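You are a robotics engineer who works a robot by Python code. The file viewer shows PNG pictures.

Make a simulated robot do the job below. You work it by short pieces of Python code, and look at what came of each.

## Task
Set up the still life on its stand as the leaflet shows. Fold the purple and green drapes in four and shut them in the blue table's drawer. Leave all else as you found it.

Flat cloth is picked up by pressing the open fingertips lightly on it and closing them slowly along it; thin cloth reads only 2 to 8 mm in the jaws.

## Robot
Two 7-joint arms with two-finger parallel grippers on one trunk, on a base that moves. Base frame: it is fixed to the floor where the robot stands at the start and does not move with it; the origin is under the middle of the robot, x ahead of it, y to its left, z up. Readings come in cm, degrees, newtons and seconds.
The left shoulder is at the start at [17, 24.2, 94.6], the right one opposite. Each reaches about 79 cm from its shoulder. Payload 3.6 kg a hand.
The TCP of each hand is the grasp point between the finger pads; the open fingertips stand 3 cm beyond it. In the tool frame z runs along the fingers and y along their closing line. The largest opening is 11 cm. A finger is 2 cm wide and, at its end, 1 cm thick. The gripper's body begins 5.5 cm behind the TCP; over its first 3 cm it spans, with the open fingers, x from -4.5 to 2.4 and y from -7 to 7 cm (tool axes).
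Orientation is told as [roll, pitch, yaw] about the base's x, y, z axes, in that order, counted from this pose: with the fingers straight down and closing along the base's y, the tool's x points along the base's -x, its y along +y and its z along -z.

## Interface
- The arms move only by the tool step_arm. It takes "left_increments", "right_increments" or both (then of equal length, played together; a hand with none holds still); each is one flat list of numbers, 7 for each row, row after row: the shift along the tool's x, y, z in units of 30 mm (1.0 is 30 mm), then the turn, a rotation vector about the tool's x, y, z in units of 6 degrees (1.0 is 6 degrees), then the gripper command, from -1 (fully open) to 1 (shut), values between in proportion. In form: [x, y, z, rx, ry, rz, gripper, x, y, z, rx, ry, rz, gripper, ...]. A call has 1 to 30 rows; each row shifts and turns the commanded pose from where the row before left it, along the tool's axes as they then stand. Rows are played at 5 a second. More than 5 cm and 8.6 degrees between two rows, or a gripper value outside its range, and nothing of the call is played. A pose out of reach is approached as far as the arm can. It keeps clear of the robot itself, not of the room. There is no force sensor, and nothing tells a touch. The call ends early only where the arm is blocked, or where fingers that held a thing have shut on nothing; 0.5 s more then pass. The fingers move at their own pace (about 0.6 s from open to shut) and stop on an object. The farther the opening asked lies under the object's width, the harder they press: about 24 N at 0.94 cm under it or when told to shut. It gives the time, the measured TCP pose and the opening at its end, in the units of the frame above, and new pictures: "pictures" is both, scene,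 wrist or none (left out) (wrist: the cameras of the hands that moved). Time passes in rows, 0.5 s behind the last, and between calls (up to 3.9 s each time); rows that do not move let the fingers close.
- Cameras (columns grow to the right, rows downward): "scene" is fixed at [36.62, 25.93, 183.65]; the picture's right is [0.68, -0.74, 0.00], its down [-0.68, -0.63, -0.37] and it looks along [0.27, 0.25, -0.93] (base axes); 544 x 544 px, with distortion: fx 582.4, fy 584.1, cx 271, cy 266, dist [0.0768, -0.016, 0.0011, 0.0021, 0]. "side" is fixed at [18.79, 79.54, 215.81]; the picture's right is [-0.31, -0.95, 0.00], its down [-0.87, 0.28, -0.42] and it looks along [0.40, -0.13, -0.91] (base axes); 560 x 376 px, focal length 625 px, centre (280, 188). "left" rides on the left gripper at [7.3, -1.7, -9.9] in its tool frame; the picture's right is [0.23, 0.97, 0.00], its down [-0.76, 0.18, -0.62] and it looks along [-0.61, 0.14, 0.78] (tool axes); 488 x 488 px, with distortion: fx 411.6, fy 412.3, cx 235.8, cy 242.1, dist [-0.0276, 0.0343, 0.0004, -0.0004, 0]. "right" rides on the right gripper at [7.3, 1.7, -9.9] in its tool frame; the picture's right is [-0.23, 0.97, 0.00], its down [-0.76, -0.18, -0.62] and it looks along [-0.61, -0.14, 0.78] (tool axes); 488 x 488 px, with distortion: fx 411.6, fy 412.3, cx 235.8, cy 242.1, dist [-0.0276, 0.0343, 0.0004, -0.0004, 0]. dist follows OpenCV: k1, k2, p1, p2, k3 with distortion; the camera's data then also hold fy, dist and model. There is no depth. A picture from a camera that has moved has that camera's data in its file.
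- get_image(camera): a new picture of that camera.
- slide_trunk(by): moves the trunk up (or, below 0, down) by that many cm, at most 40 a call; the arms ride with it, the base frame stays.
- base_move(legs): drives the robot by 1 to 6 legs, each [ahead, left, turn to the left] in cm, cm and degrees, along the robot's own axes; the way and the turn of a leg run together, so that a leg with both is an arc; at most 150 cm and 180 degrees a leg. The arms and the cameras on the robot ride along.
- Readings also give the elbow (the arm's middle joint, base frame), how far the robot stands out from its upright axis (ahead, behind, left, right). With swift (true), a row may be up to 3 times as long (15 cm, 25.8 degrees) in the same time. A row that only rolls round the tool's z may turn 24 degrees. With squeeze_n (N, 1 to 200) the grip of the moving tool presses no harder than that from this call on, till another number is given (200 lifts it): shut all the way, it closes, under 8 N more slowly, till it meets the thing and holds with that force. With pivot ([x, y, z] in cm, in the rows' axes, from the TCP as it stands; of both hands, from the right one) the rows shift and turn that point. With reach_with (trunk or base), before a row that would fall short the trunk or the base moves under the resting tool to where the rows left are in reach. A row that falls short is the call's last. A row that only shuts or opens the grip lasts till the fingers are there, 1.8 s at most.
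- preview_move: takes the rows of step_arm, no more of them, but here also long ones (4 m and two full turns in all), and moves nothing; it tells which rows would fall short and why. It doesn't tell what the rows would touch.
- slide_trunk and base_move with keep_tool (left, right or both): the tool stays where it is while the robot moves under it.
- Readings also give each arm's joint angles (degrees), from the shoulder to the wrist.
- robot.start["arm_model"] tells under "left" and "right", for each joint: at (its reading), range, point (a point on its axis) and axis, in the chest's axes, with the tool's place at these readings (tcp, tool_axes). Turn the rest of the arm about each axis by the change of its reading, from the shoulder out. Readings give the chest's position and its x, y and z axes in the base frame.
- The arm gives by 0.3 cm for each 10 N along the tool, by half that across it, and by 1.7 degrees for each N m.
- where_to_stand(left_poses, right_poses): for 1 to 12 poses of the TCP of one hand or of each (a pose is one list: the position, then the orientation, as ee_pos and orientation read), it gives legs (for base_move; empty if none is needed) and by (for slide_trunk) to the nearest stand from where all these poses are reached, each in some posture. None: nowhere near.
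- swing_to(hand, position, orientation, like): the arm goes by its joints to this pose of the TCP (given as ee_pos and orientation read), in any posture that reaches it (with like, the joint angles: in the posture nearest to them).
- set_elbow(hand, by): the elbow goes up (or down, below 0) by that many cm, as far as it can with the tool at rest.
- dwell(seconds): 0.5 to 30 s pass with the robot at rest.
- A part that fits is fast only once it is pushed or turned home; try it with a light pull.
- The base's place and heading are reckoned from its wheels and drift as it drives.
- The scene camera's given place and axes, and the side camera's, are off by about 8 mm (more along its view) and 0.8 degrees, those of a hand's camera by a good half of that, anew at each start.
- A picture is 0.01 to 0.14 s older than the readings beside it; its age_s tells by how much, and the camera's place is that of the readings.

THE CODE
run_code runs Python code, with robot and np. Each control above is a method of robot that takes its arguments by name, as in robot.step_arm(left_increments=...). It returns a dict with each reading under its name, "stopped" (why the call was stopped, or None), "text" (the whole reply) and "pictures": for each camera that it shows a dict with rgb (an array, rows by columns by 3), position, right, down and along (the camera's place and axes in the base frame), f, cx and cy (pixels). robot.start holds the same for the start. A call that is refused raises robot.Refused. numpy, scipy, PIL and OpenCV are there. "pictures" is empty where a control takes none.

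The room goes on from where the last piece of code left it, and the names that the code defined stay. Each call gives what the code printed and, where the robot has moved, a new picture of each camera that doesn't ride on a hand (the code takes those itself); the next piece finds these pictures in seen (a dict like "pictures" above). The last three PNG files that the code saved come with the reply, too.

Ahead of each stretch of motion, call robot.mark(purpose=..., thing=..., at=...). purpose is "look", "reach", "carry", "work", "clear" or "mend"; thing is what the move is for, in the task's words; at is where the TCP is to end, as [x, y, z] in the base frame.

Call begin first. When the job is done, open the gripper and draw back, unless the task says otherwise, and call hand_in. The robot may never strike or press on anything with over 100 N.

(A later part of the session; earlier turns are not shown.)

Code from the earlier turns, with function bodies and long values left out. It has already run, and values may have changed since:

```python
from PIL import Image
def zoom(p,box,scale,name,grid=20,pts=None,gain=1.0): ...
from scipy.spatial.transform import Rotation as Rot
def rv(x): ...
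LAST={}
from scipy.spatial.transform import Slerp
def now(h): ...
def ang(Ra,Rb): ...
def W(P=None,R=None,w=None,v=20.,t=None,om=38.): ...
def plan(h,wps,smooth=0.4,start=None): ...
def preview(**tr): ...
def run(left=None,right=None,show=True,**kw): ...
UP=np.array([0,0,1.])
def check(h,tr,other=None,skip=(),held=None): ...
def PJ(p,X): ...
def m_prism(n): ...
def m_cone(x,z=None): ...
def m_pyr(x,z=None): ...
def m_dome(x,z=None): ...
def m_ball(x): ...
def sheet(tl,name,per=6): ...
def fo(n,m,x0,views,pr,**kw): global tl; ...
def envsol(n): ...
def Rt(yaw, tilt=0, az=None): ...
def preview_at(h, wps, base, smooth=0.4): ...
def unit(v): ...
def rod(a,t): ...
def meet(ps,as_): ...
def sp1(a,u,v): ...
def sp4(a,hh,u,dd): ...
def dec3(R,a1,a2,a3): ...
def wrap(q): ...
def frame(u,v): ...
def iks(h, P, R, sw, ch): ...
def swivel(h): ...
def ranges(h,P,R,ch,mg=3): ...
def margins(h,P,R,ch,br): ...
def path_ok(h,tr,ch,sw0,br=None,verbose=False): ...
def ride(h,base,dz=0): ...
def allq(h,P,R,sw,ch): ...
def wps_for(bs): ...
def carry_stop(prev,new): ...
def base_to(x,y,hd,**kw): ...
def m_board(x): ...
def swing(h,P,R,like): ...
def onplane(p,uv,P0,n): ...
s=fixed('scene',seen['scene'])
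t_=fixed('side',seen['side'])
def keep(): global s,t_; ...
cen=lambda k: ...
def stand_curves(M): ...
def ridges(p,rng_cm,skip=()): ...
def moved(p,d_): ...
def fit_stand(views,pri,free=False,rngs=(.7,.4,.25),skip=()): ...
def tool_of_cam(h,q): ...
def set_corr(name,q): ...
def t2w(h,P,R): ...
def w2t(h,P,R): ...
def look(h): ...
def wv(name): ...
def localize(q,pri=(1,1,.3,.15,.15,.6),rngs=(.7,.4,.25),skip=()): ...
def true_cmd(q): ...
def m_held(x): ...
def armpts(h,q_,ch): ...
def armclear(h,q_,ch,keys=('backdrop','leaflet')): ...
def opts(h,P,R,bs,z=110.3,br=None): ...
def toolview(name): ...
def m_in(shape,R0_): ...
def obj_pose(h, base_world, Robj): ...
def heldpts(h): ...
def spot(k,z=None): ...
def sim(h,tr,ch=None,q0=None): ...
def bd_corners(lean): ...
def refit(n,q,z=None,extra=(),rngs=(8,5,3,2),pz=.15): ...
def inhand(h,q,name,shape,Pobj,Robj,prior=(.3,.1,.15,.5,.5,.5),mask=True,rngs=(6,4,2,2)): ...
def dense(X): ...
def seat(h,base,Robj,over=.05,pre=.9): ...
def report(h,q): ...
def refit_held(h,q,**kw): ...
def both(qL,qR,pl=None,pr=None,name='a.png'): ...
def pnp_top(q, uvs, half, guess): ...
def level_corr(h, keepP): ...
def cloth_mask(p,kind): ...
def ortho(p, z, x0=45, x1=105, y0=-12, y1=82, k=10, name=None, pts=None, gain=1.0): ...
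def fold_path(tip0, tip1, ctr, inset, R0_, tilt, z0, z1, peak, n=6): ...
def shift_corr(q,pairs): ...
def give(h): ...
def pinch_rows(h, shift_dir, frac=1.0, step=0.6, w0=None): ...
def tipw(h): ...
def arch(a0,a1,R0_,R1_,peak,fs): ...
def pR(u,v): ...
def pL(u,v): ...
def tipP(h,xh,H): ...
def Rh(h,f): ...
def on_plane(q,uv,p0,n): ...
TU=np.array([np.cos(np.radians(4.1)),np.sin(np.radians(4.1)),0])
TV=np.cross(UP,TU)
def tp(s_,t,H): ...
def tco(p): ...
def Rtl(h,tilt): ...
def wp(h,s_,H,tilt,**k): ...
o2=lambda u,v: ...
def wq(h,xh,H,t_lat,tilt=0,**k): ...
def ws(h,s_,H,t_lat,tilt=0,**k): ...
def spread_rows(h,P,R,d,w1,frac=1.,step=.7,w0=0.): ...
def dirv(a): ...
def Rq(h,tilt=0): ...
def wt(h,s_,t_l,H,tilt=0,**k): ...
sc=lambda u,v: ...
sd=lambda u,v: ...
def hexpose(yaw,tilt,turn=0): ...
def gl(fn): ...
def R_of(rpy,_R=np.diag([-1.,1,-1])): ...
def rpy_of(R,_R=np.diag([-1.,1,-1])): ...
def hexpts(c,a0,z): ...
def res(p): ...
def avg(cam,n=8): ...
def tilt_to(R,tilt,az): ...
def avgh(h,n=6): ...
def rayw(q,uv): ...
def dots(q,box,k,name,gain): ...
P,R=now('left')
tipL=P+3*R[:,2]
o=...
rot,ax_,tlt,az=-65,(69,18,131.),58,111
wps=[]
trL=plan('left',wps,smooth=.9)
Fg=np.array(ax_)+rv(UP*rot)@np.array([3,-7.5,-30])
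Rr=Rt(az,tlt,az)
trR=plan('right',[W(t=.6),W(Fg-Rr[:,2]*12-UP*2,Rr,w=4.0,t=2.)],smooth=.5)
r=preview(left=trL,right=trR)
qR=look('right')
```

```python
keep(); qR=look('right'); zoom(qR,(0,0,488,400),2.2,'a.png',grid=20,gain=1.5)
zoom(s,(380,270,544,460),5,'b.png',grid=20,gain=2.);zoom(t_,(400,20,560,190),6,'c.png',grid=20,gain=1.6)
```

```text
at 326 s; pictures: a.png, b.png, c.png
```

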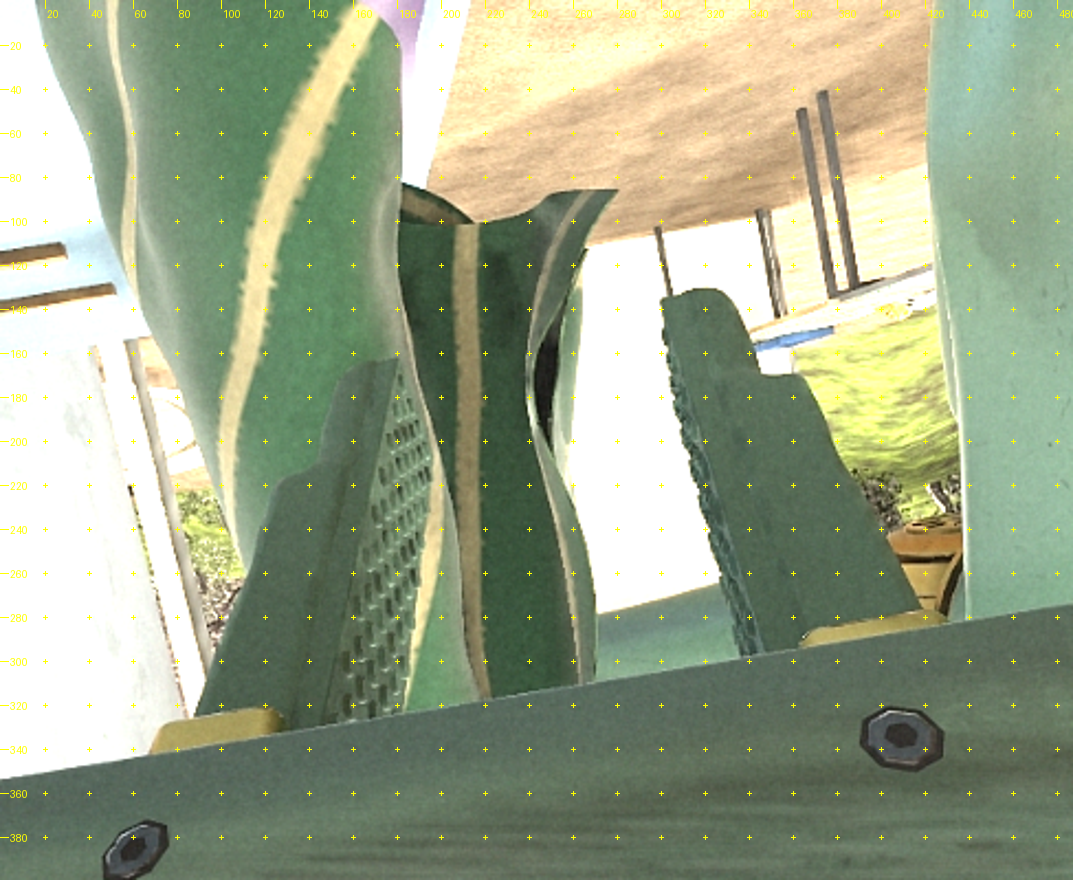

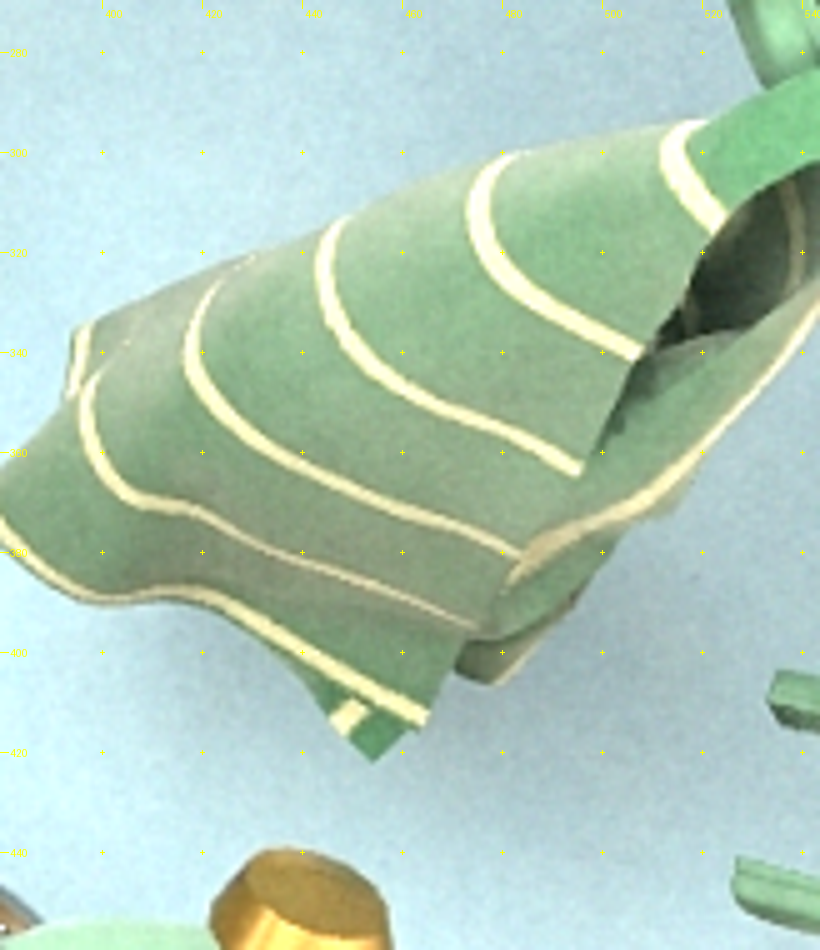

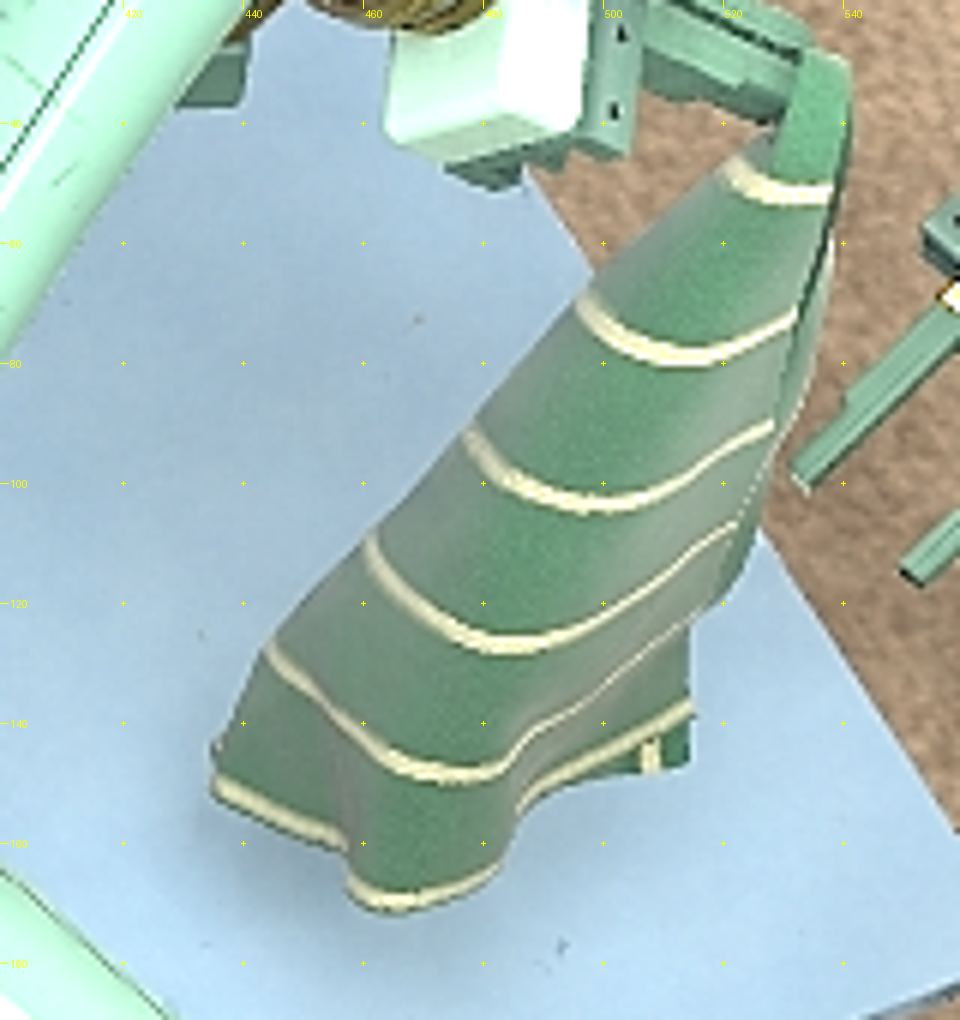

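```python
keep(); qR=look('right')
Image.fromarray(np.hstack([zoom(qR,(190,60,310,220),6,None,grid=20,gain=1.8),zoom(s,(420,370,500,450),9,None,grid=10,gain=1.8).resize((720,720)).crop((0,0,720,960))])).save('a.png')
zoom(t_,(470,100,540,170),12,'b.png',grid=10,gain=1.5)
def tri3(*obs):
    A=np.zeros((3,3));b=np.zeros(3)
    for p,uv in obs:
        v=rayw(p,uv);M=np.eye(3)-np.outer(v,v);A+=M;b+=M@p['position']
    X=np.linalg.solve(A,b); return X,[np.round(PJ(p,X[None])[0]-uv,1).tolist() for p,uv in obs]
for nm,a_,b_,c_ in (('F',(465.1,414.3),(515.2,138.3),(266.8,112.2)),('E',(454.1,422.1),(514.5,147),(280.4,85.9))):
    print(nm,tri3((s,a_),(t_,b_),(qR,c_)),tri3((s,a_),(t_,b_))[0].round(1))
```

```text
F (array([ 63.05,  11.71, 100.7 ]), [[-1.0, 1.8], [0.9, 0.5], [-8.8, 3.5]]) [ 63.4  11.7 100.5]
E (array([61.73, 12.03, 99.35]), [[-0.5, 0.7], [0.8, 0.5], [-5.6, 2.0]]) [61.9 12.  99.1]
at 326 s; pictures: a.png, b.png
```

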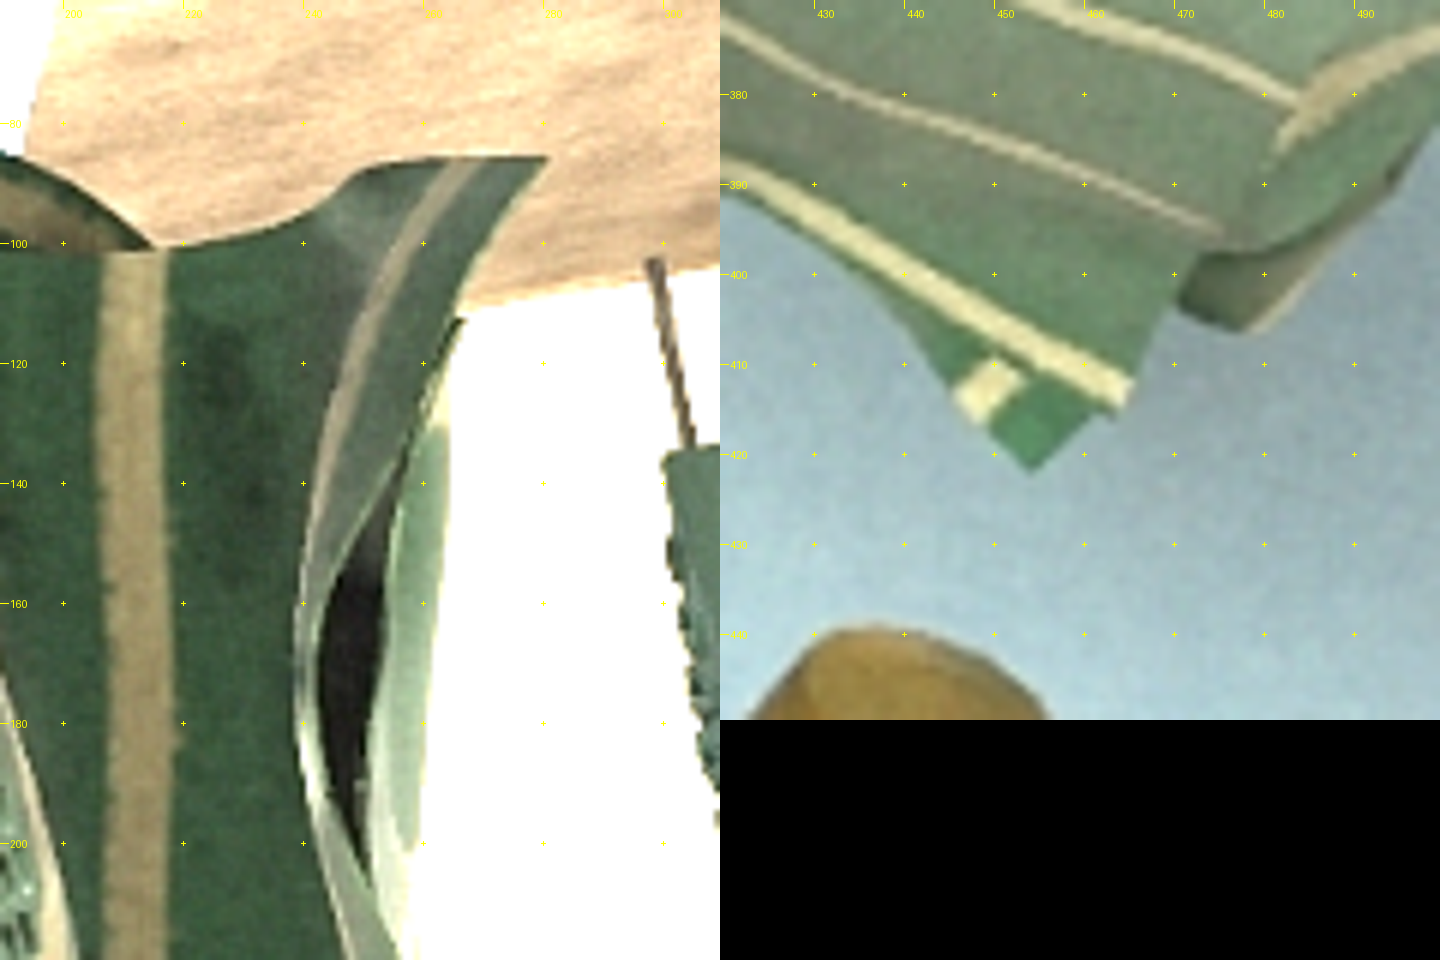

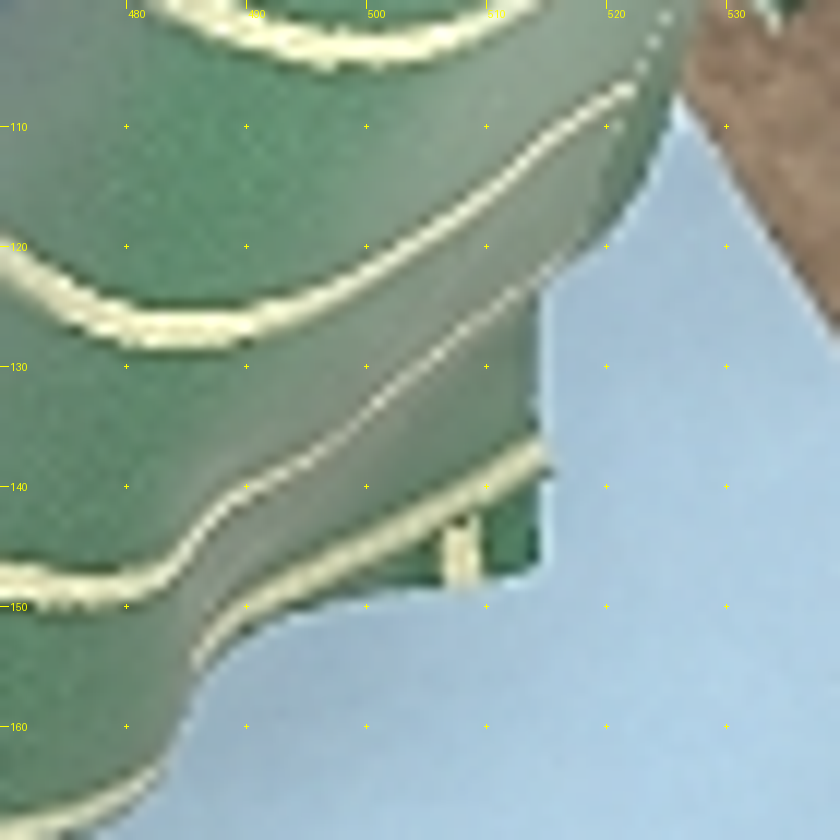

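```python
Ep,_=tri3((s,(454.1,422.1)),(t_,(514.5,147)),(qR,(280.6,85.5)))
S1,e=tri3((s,(447.2,415.8)),(t_,(508,148.3)),(qR,(264.5,85.5)));print(Ep,S1,S1-Ep,e)
def curve_match(q1,uv,others,rng):
    d=rayw(q1,uv); best=None
    for k in np.arange(*rng,.05):
        X=q1['position']+d*k; e=0
        for q2,poly in others:
            poly=np.array(poly,float); pp=np.vstack([np.linspace(a,b,30) for a,b in zip(poly[:-1],poly[1:])]); e+=np.linalg.norm(pp-PJ(q2,X[None])[0],axis=1).min()**2
        if best is None or e<best[0]: best=(e,X)
    return best
oth=[(s,[(454.1,422.1),(445,414),(440,406),(435,400),(425,393)]),(t_,[(514.5,147),(508,148.3),(500,149),(493,150.5),(487,154)])]
for uv in ((280.6,85.5),(264.5,85.5),(255,86.3),(248,89),(242,94),(230,98.5),(217,100.5)):
    e,X=curve_match(qR,uv,oth,(14,30)); print(uv,round(e,1),X.round(2),(X-Ep).round(2))
oth=[(s,[(464,415.8),(450,408),(435,399.5),(420,390)]),(t_,[(515.3,138.5),(505,143.5),(495,149),(487,154)])]
print('F',curve_match(qR,(266.8,112.2),oth,(14,30)))
for uv in ((455,411),(445,405.3),(435,399.5)):
    e,X=curve_match(s,uv,oth[1:],(70,100)); print('F hem',round(e,1),(X-Ep).round(2))
```

```text
[61.73 12.02 99.34] [62.03 13.21 98.88] [ 0.3   1.19 -0.46] [[-0.3, -0.2], [0.8, 0.5], [-3.4, 1.0]]
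(280.6, 85.5) 16.3 [61.44 11.9  99.31] [-0.29 -0.12 -0.04]
(264.5, 85.5) 0.2 [62.03 12.67 98.99] [ 0.3   0.64 -0.35]
(255, 86.3) 0.5 [62.21 13.69 98.7 ] [ 0.48  1.67 -0.64]
(248, 89) 0.2 [62.44 14.3  98.63] [ 0.71  2.28 -0.71]
(242, 94) 0.0 [62.61 15.07 98.67] [ 0.88  3.05 -0.67]
(230, 98.5) 0.7 [62.75 17.32 98.28] [ 1.02  5.3  -1.06]
(217, 100.5) 57.7 [63.58 17.48 98.25] [ 1.85  5.46 -1.09]
F (np.float64(24.09844577791234), array([ 62.58,  11.6 , 100.61]))
F hem 0.1 [ 4.48 -0.66 -9.67]
F hem 0.0 [ 4.02  1.04 -9.32]
F hem 0.0 [ 2.8   3.04 -6.41]
at 326 s; pictures: none, as the robot has not moved
```

```python
Ep=np.array([61.55,11.95,99.3]); bE=unit(np.array([.2,.94,-.27])); uE=np.array([.66,-.14,.74]); uE=unit(uE-bE*(uE@bE))
Rg=np.c_[-uE,np.cross(bE,-uE),bE]; print(rpy_of(Rg).round(),np.linalg.det(Rg))
Tg=Ep+bE*1.7+uE*.05
trR=plan('right',[W(Ep-bE*9+np.array([2.,0,1.5]),None if False else Slerp([0,1],Rot.from_matrix([now('right')[1],Rg]))(.65).as_matrix(),w=3.2),W(Ep-bE*6,Rg)],smooth=.4)
r=preview(right=trR); o=sim('right',trR); o=sim('right',[(*w2t('right',Tg-3*bE,Rg),3.)],q0=o[-1][0])
print('tips',[(t2w('right',P,R)[0]+3*R[:,2]).round(1).tolist() for P,R,w in trR])
```

```text
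[ 68. -44.   4.] 1.0000000000000002
11 rows: right hand would fall short: row 10 (row 10: joint 4 at its end (1 is at the shoulder); short by 0.4 cm and 2.0 degrees; the last pose is in reach with the trunk moved by 5.0 cm; with reach_with the robot looks for a place from which the rows are in reach)
right min-norm sim: end [ 100.   67. -131.  143.  116.   14.  -19.] elbow [ 52.25 -38.53 118.58] arm clearance [57. 58. 59. 60. 61. 62. 63. 63. 63. 63. 62.] err 1.92
right min-norm sim: end [ 100.   51. -133.  141.  121.   28.  -26.] elbow [ 58.7  -33.39 118.89] arm clearance [59.] err 0.0
tips [[66.0, 5.1, 103.7], [65.4, 5.3, 103.5], [64.6, 5.5, 103.3], [63.9, 5.7, 103.0], [63.1, 6.0, 102.8], [62.4, 6.2, 102.5], [61.8, 6.6, 102.1], [61.5, 7.4, 101.5], [61.2, 8.2, 100.8], [61.1, 8.9, 100.3], [61.0, 9.1, 100.1]]
at 326 s; pictures: scene, side
```

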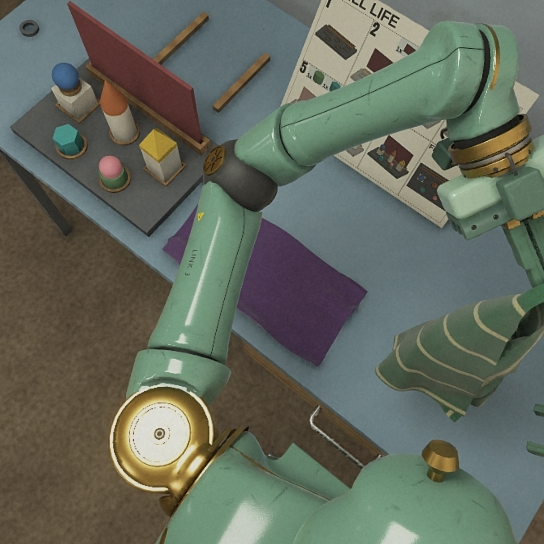

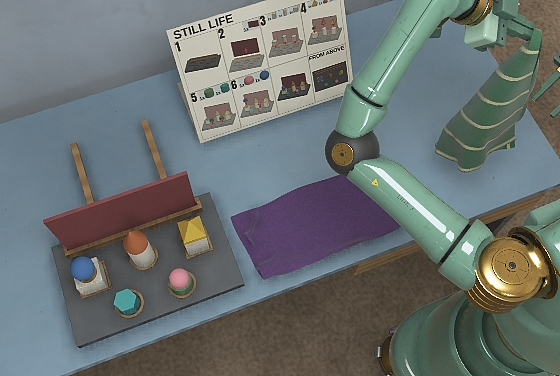

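```python
nE=unit(np.cross(bE,uE))
zg=unit(np.array([-.06,.93,-.36])); xg=-unit(uE-zg*(uE@zg)); Rg=np.c_[xg,np.cross(zg,xg),zg]; print(rpy_of(Rg).round(),'off plane',np.degrees(np.arcsin(zg@nE)).round(1),'in plane',np.degrees(np.arcsin(zg@uE)).round(1))
Tg=Ep+uE*.35+zg*2.
trR=plan('right',[W(Tg-zg*8.2,Rg,w=3.2,om=34)],smooth=.4)
r=preview(right=trR); o=sim('right',trR); o=sim('right',[(*w2t('right',Tg-3*zg,Rg),3.)],q0=o[-1][0])
print('tips',[(t2w('right',P,R)[0]+3*R[:,2]).round(1).tolist() for P,R,w in trR])
q_prev=qR
if 'every row' in r['text']:
    robot.mark(purpose='reach',thing='green drape',at=[float(x) for x in Tg-3*zg])
    run(right=trR)
keep(); qR=look('right'); zoom(qR,(60,0,420,340),3,'a.png',grid=20,gain=1.5,pts=PJ(qR,np.array([Ep,Ep+uE*1.9])))
zoom(s,(420,370,544,470),8,'b.png',grid=10,gain=1.8);zoom(t_,(470,100,560,190),10,'c.png',grid=10,gain=1.5)
```

```text
[ 62. -39.  22.] off plane -6.4 in plane -14.4
11 rows: every row is in reach
right min-norm sim: end [ 76.  68. -91. 135. 131. -27.  -6.] elbow [ 51.19 -38.62 114.47] arm clearance [57. 57. 57. 57. 58. 58. 58. 59. 59. 59. 59.] err 0.02
right min-norm sim: end [  81.   57. -101.  133.  112.  -15.    7.] elbow [ 56.09 -35.08 113.95] arm clearance [56.] err 0.01
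tips [[66.1, 5.1, 103.7], [65.7, 5.5, 103.5], [65.2, 5.9, 103.1], [64.8, 6.4, 102.8], [64.3, 6.8, 102.5], [63.8, 7.3, 102.1], [63.4, 7.7, 101.8], [62.9, 8.1, 101.4], [62.5, 8.6, 101.1], [62.2, 8.9, 100.8], [62.0, 9.0, 100.7]]
left world [ 69.66  20.54 132.57] [  29.5  -52.8 -140.3] meas-cmd [ 0.01  0.08 -0.02] [-0.2  0.1  0.1] w 0.22 q [96.6, 27.7, -43.1, 92.8, 161.7, -106.3, -15.6] elb [60.91, 51.0, 121.61]
right world [ 62.2    6.19 101.86] [ 62.5 -38.8  21.8] meas-cmd [ 0.03 -0.    0.08] [0.  0.3 0. ] w 3.37 q [76.5, 67.7, -91.8, 135.3, 131.5, -26.3, -6.7] elb [51.3, -38.6, 114.68]
t 328.7 base [27.99, 12.21, 3.4] chest [32.72, 12.29, 120.22]
at 329 s; pictures: scene, side, a.png, b.png, c.png
```

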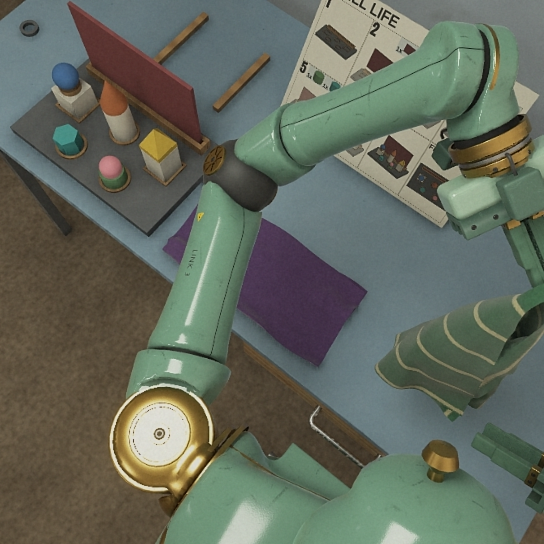

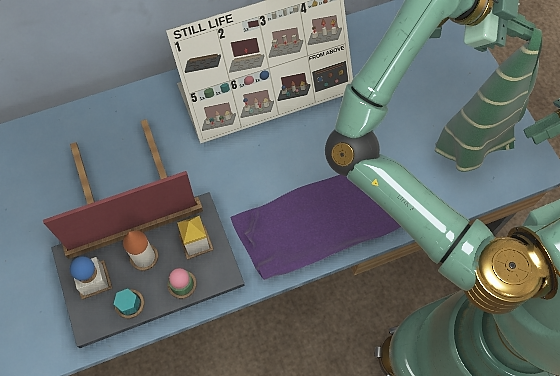

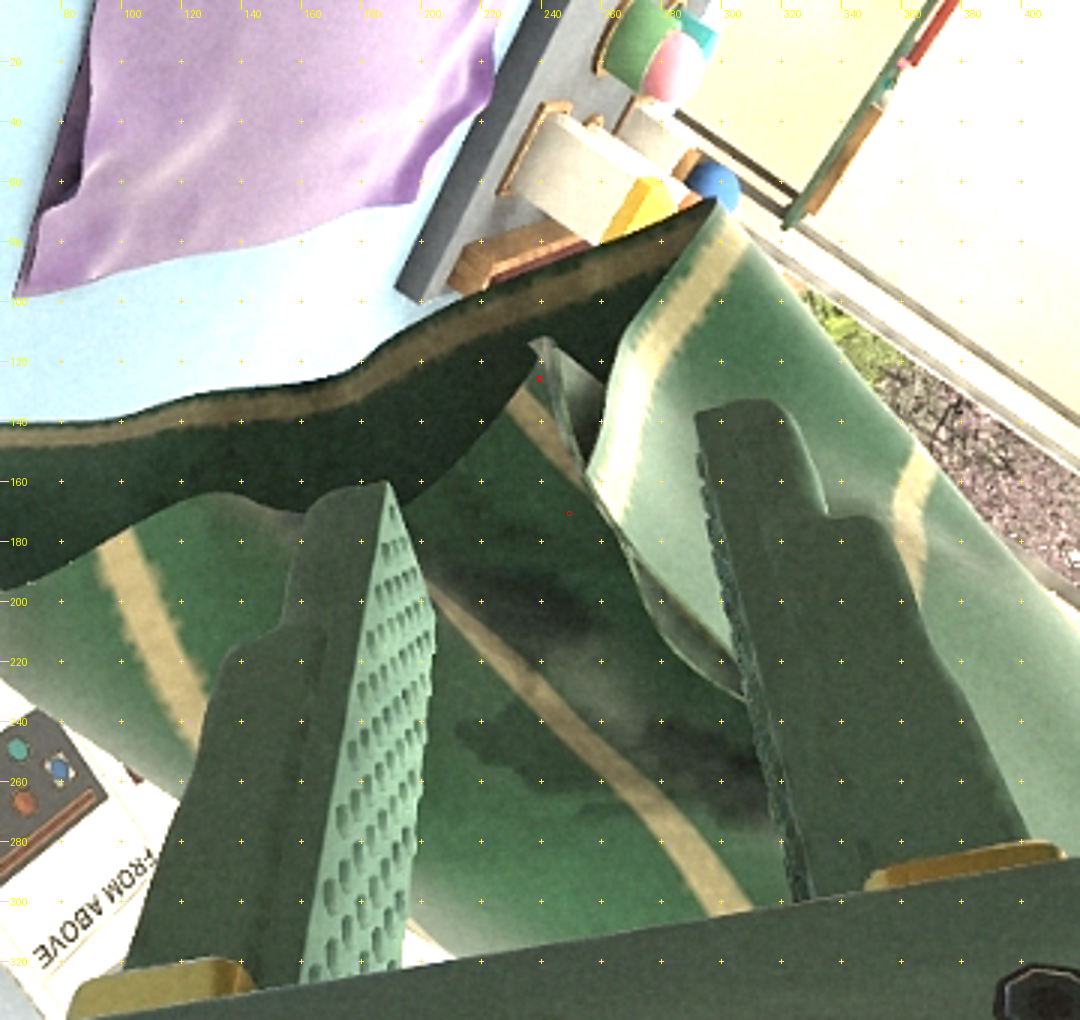

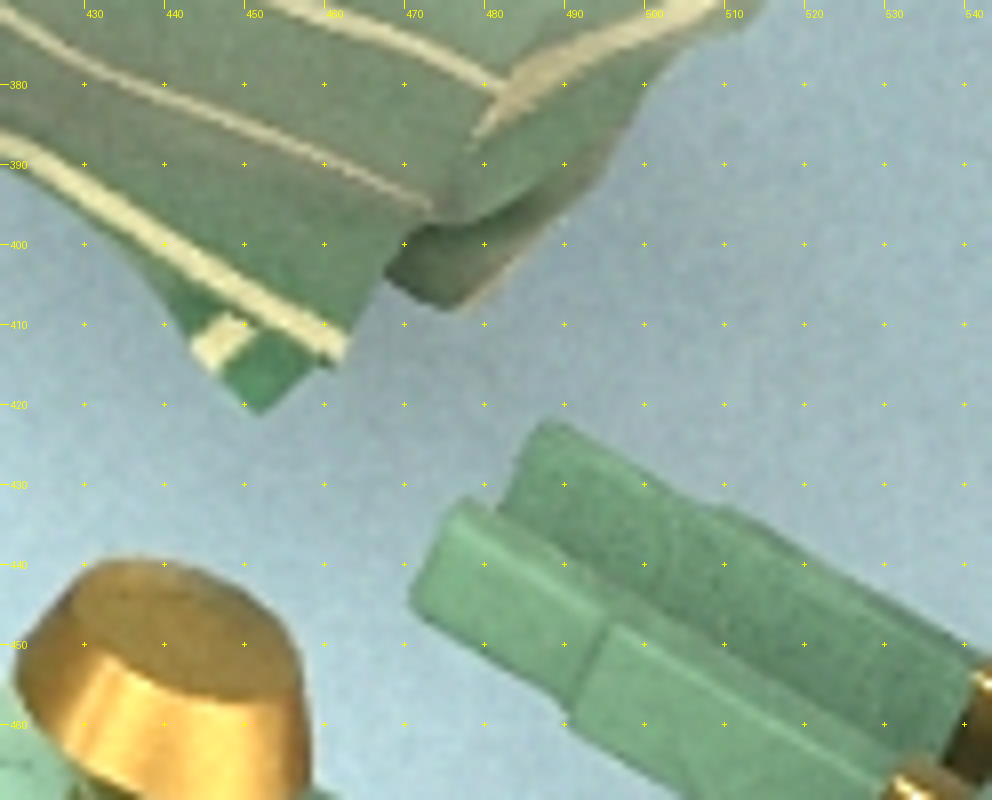

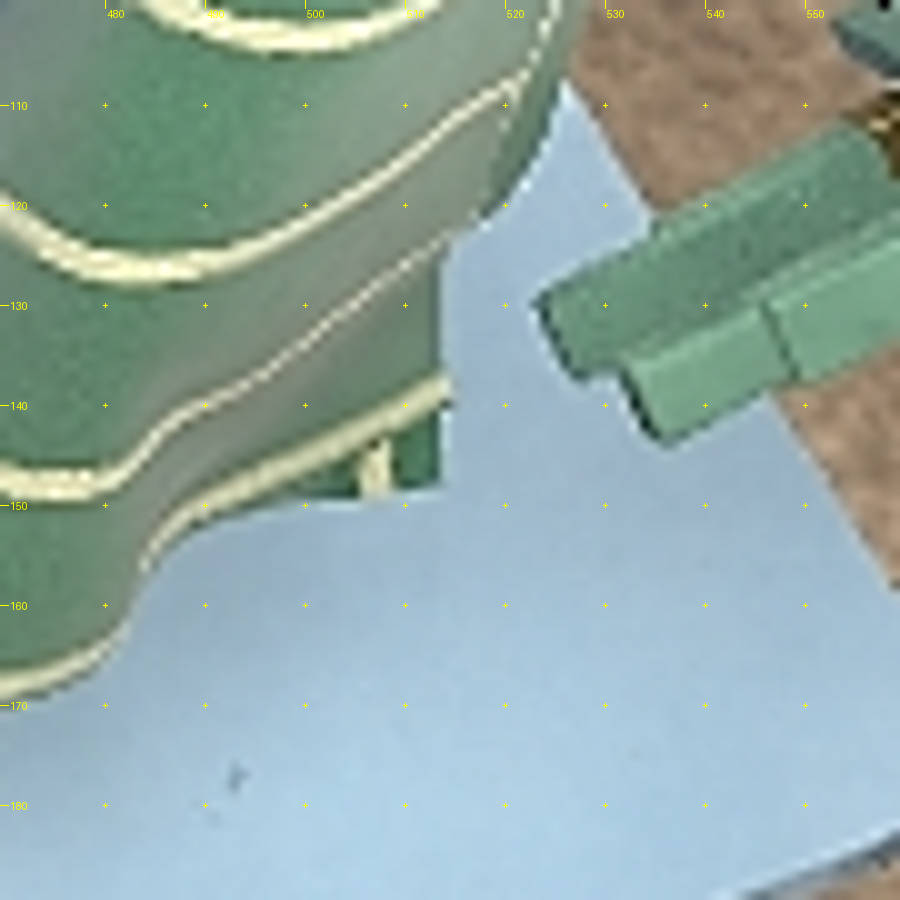

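```python
keep(); qR=look('right'); P,R=now('right'); w_=LAST['right_width']
tips=np.array([P+R@[a,b*w_/2,3] for b in(-1,1) for a in(-1,1)]+[P+R@[a,b*(w_/2+1),3] for b in(-1,1) for a in(-1,1)])
Image.fromarray(np.hstack([zoom(s,(435,395,505,465),10,None,grid=10,gain=1.8,pts=PJ(s,tips)),zoom(t_,(490,110,550,180),10,None,grid=10,gain=1.5,pts=PJ(t_,tips))])).save('b.png')
zoom(qR,(170,80,320,230),7,'a.png',grid=10,gain=1.6,pts=PJ(qR,tips))
for nm,a_,b_,c_ in (('E',(451.9,421.3),(513.5,148.2),(236,114)),('E2',(451.9,421.3),(513.5,148.2),(241,112)),('F',(461,415.5),(514.6,139.8),(255,161))):
    X,e=tri3((s,a_),(t_,b_),(qR,c_)); print(nm,X.round(2),((X-P)@R).round(2),e)
```

```text
E [61.66 12.32 98.99] [ 0.34 -0.2   6.73] [[-1.1, 0.7], [0.1, 0.7], [-1.7, 8.3]]
E2 [61.57 12.38 99.14] [ 0.3  -0.03  6.74] [[-1.5, 0.8], [0.3, 0.9], [-2.4, 10.3]]
F [ 62.73  12.16 100.7 ] [-1.45  0.19  5.9 ] [[-0.9, 0.1], [0.3, 0.8], [-1.5, 6.6]]
at 329 s; pictures: b.png, a.png
```

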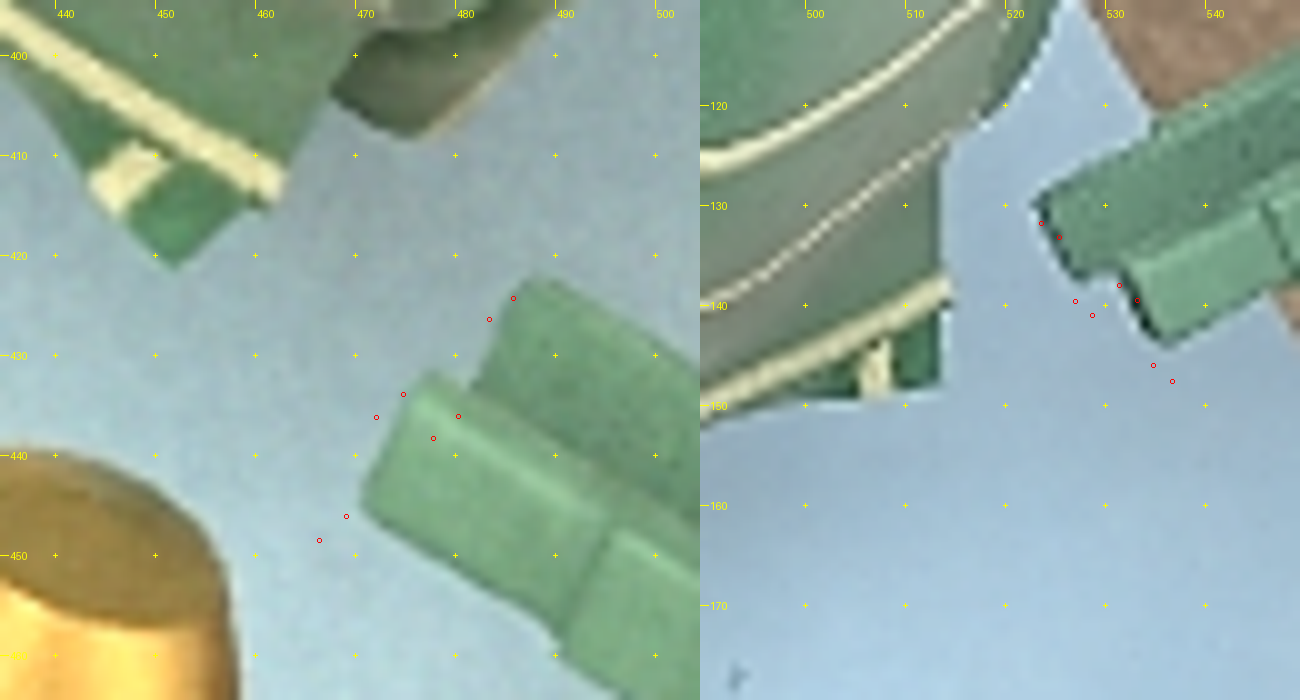

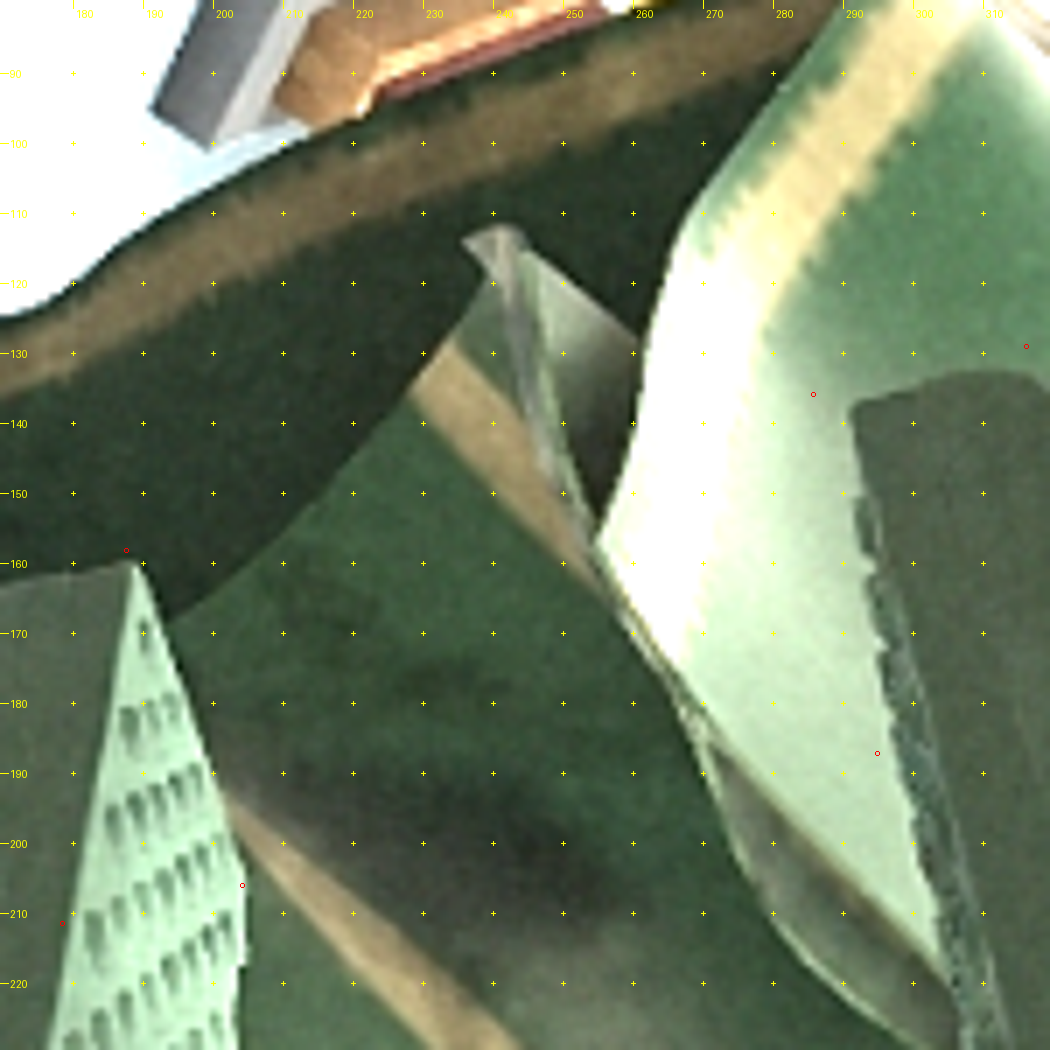

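```python
os_=np.array([-2.,2.2]); ot_=np.array([.3,2.4])
for nm,a_,b_,c_ in (('E',(451.9,421.3),(513.5,148.2),(235.7,114)),('E2',(451.9,421.3),(513.5,148.2),(241,112)),('F',(461,415.5),(514.6,139.8),(255,158))):
    X,e=tri3((s,np.array(a_)+os_),(t_,np.array(b_)+ot_),(qR,c_)); print(nm,X.round(2),((X-P)@R).round(2),e)
    if nm=='F': Ft=(X-P)@R
# hem of the upper flap in the tool's axes
oth=[(s,np.array([(461,415.5),(450,409),(435,400),(420,390.5)])+os_),(t_,np.array([(514.6,139.8),(505,144.3),(495,149),(487,153)])+ot_)]
for uv in ((255,158),(258.5,147),(260.5,137),(262,126),(265.5,113)):
    e,X=curve_match(qR,uv,oth,(14,26)); print('F hem',round(e,1),((X-P)@R).round(2))
```

```text
E [61.38 12.33 98.86] [ 0.63 -0.1   6.81] [[-0.6, 0.1], [0.2, -0.2], [-0.6, 0.7]]
E2 [61.29 12.39 99.02] [0.58 0.09 6.82] [[-1.0, 0.2], [0.3, -0.1], [-1.3, 2.6]]
F [ 62.42  12.16 100.53] [-1.12  0.29  5.98] [[-0.6, -0.3], [0.4, 0.0], [-0.8, 1.3]]
F hem 0.1 [-1.16  0.33  6.15]
F hem 0.2 [-1.23  0.52  7.24]
F hem 0.3 [-1.28  0.66  8.33]
F hem 0.5 [-1.37  0.79  9.72]
F hem 0.5 [-1.53  1.06 11.66]
at 329 s; pictures: none, as the robot has not moved
```

```python
Pg2=P+R@np.array([.22,.1,5.7])
trR=plan('right',[W(Pg2,R,w=2.4,t=.7)],smooth=.3)+[(*w2t('right',Pg2,R),w) for w in (1.3,0,0)]
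robot.mark(purpose='reach',thing='green drape',at=[float(x) for x in Pg2])
run(right=trR)
keep(); qR=look('right')
zoom(qR,(140,80,380,320),4.4,'a.png',grid=0,gain=1.6)
Image.fromarray(np.hstack([zoom(s,(420,380,500,460),9,None,grid=0,gain=1.8),zoom(t_,(475,105,555,185),9,None,grid=0,gain=1.5)])).save('b.png')
```

```text
left world [ 69.66  20.55 132.57] [  29.5  -52.8 -140.3] meas-cmd [ 0.01  0.09 -0.02] [-0.2  0.1  0.1] w 0.22 q [96.6, 27.7, -43.1, 92.8, 161.7, -106.3, -15.6] elb [60.91, 51.0, 121.61]
right world [61.63 11.58 99.71] [ 62.1 -38.8  22.1] meas-cmd [0.03 0.12 0.05] [-0.3  0.1  0.1] w 0.18 q [83.7, 55.4, -104.3, 133.6, 107.2, -13.1, 10.9] elb [56.81, -34.61, 114.41]
t 330.9 base [27.99, 12.21, 3.4] chest [32.71, 12.29, 120.22]
at 331 s; pictures: scene, side, a.png, b.png
```

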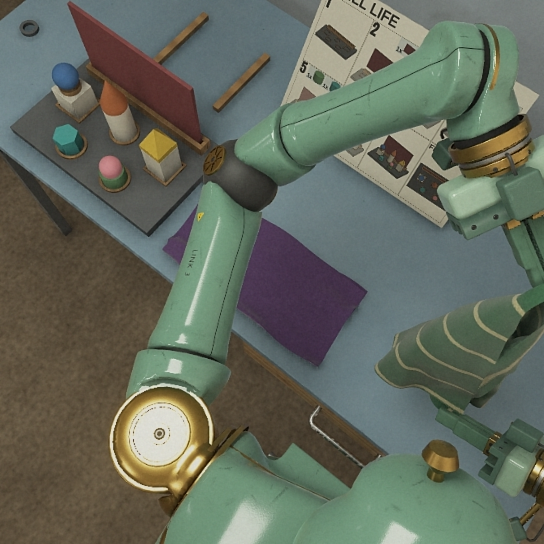

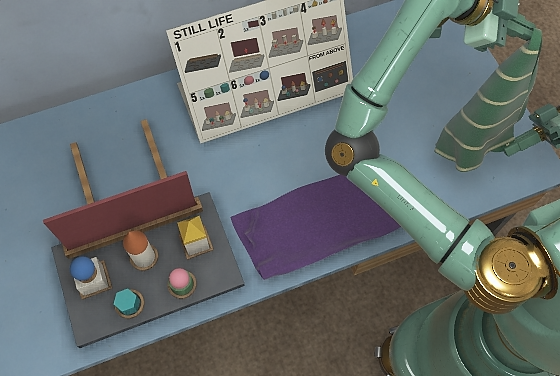

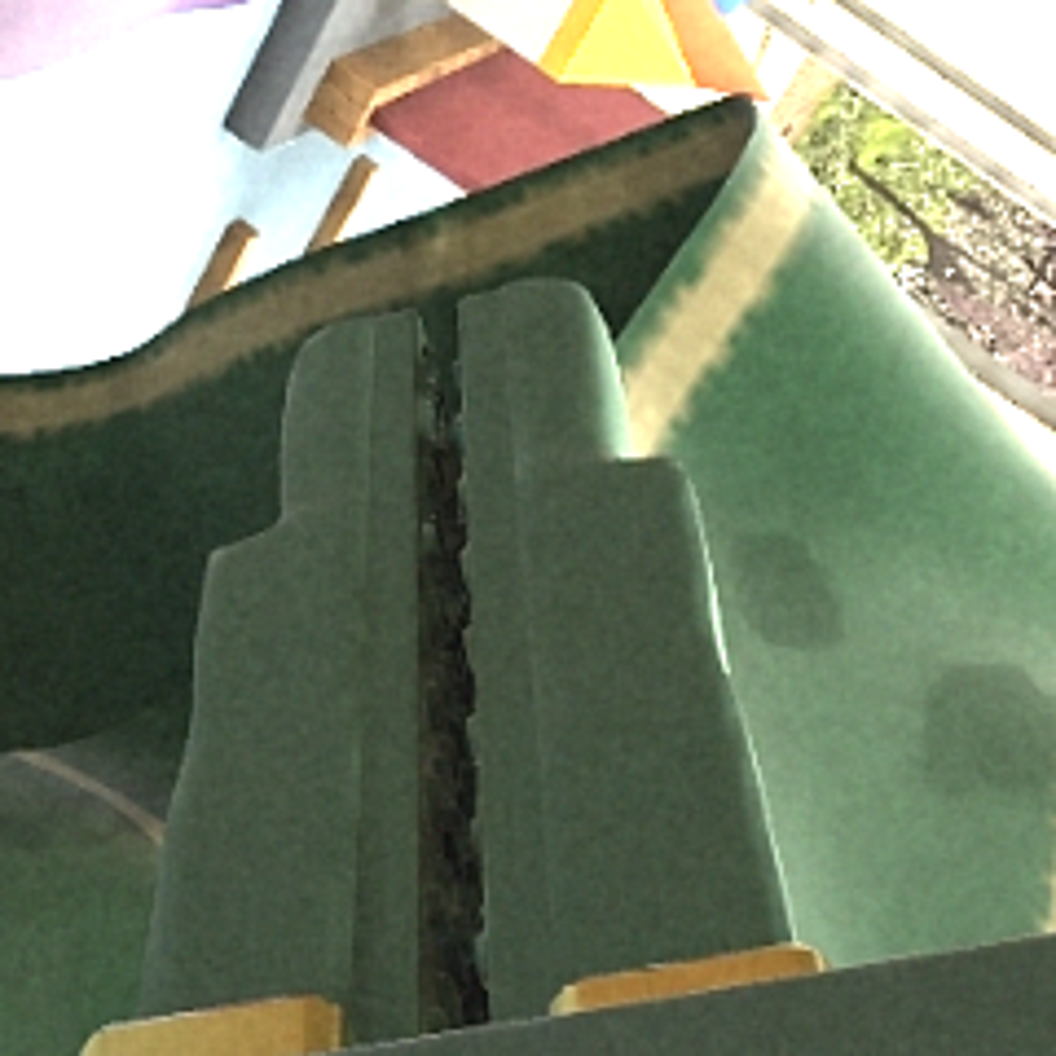

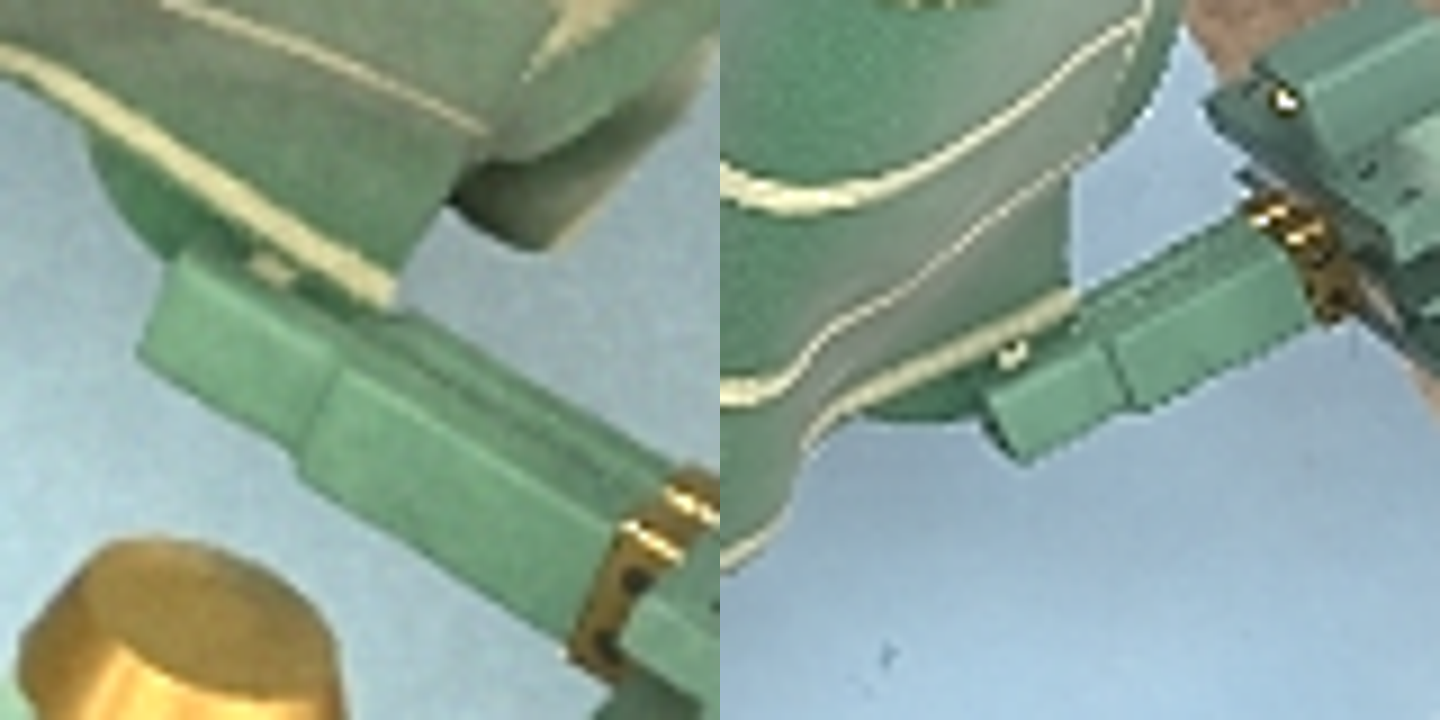

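```python
def slerp(Ra_,Rb_,f): return Slerp([0,1],Rot.from_matrix([Ra_,Rb_]))(f).as_matrix()
PL,RL=now('left');PR,RR=now('right'); tL=PL+3*RL[:,2]; tR=PR+3*RR[:,2]
def RL_(tilt,side=0): return rv(-TV*tilt)@rv(-TU*side)@R_of([0,0,4.1])
for tilt,side in ((10,25),(20,20),(5,35)):
    eL,eR=tp(8,-24.8,37.5),tp(8,-56.2,37); RLe=RL_(tilt,side); RRe=rv(TU*15)@Rq('right',tilt)
    mid=[(.35,np.array([69,24.5,129.]),np.array([62,5,103.])),(.7,np.array([66,28,122.]),np.array([64,-2,110.])),(1,eL,eR)]
    wl=[];wr=[]
    for f,a_,b_ in mid:
        Rl=slerp(RL,RLe,f);Rr=slerp(RR,RRe,f); wl.append(W(a_-3*Rl[:,2],Rl,t=1.15));wr.append(W(b_-3*Rr[:,2],Rr,t=1.15))
    trL=plan('left',wl,smooth=.6);trR=plan('right',wr,smooth=.6)
    print(tilt,side,RLe[:,2].round(2),RRe[:,2].round(2),ang(RL,RLe),ang(RR,RRe))
    r=preview(left=trL,right=trR);o=sim('left',trL);o=sim('right',trR)
tipd=lambda h,k:(lambda P,R:P+3*R[:,2])(*t2w(h,*k[:2]))
print(np.round([np.linalg.norm(tipd('left',a)-tipd('right',b)) for a,b in zip(trL,trR)],1))
```

```text
10 25 [ 0.19 -0.41 -0.89] [ 0.15  0.27 -0.95] 122.67568890654658 74.53994447084419
21 rows: every row is in reach
left min-norm sim: end [118.  58. -78. 133. 141. -92. 104.] elbow [ 49.21  62.45 127.11] arm clearance [34. 33. 33. 32. 32. 32. 32. 33. 33. 34. 34. 35. 35. 36. 36. 36. 36. 37. 37. 37. 37.] err 0.01
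right min-norm sim: end [ 132.   61.  -92.  131.  147. -100.   15.] elbow [ 52.24 -36.67 129.92] arm clearance [56. 56. 57. 58. 59. 60. 61. 62. 63. 64. 65. 66. 66. 67. 67. 67. 68. 68. 68. 68. 68.] err 0.02
20 20 [ 0.35 -0.32 -0.88] [ 0.32  0.27 -0.91] 119.69956595351668 79.1315631311548
21 rows: every row is in reach
left min-norm sim: end [120.  56. -77. 139. 133. -94. 112.] elbow [ 49.62  61.89 128.13] arm clearance [34. 33. 33. 32. 32. 32. 32. 32. 33. 33. 34. 35. 35. 36. 36. 36. 37. 37. 37. 37. 38.] err 0.02
right min-norm sim: end [136.  63. -93. 139. 137. -95.  19.] elbow [ 50.72 -37.51 130.11] arm clearance [56. 56. 57. 59. 60. 61. 62. 63. 64. 65. 66. 67. 68. 69. 69. 69. 70. 70. 70. 70. 70.] err 0.02
5 35 [ 0.11 -0.57 -0.82] [ 0.07  0.26 -0.96] 122.45179840191739 72.5902921665401
21 rows: every row is in reach
left min-norm sim: end [110.  63. -74. 131. 144. -85.  94.] elbow [ 47.51  64.02 124.33] arm clearance [34. 33. 33. 32. 32. 32. 32. 32. 33. 33. 33. 34. 34. 35. 35. 35. 35. 36. 36. 36. 36.] err 0.01
right min-norm sim: end [ 130.   60.  -91.  127.  152. -103.   14.] elbow [ 53.06 -36.15 129.82] arm clearance [56. 56. 57. 58. 59. 60. 61. 62. 63. 63. 64. 65. 66. 66. 66. 66. 67. 67. 67. 67. 67.] err 0.01
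[33.4 33.  32.7 32.4 32.3 32.5 32.6 32.5 32.1 31.6 31.5 31.6 31.8 31.9 31.7 31.4 31.2 31.2 31.3 31.4 31.4]
at 331 s; pictures: scene, side
```

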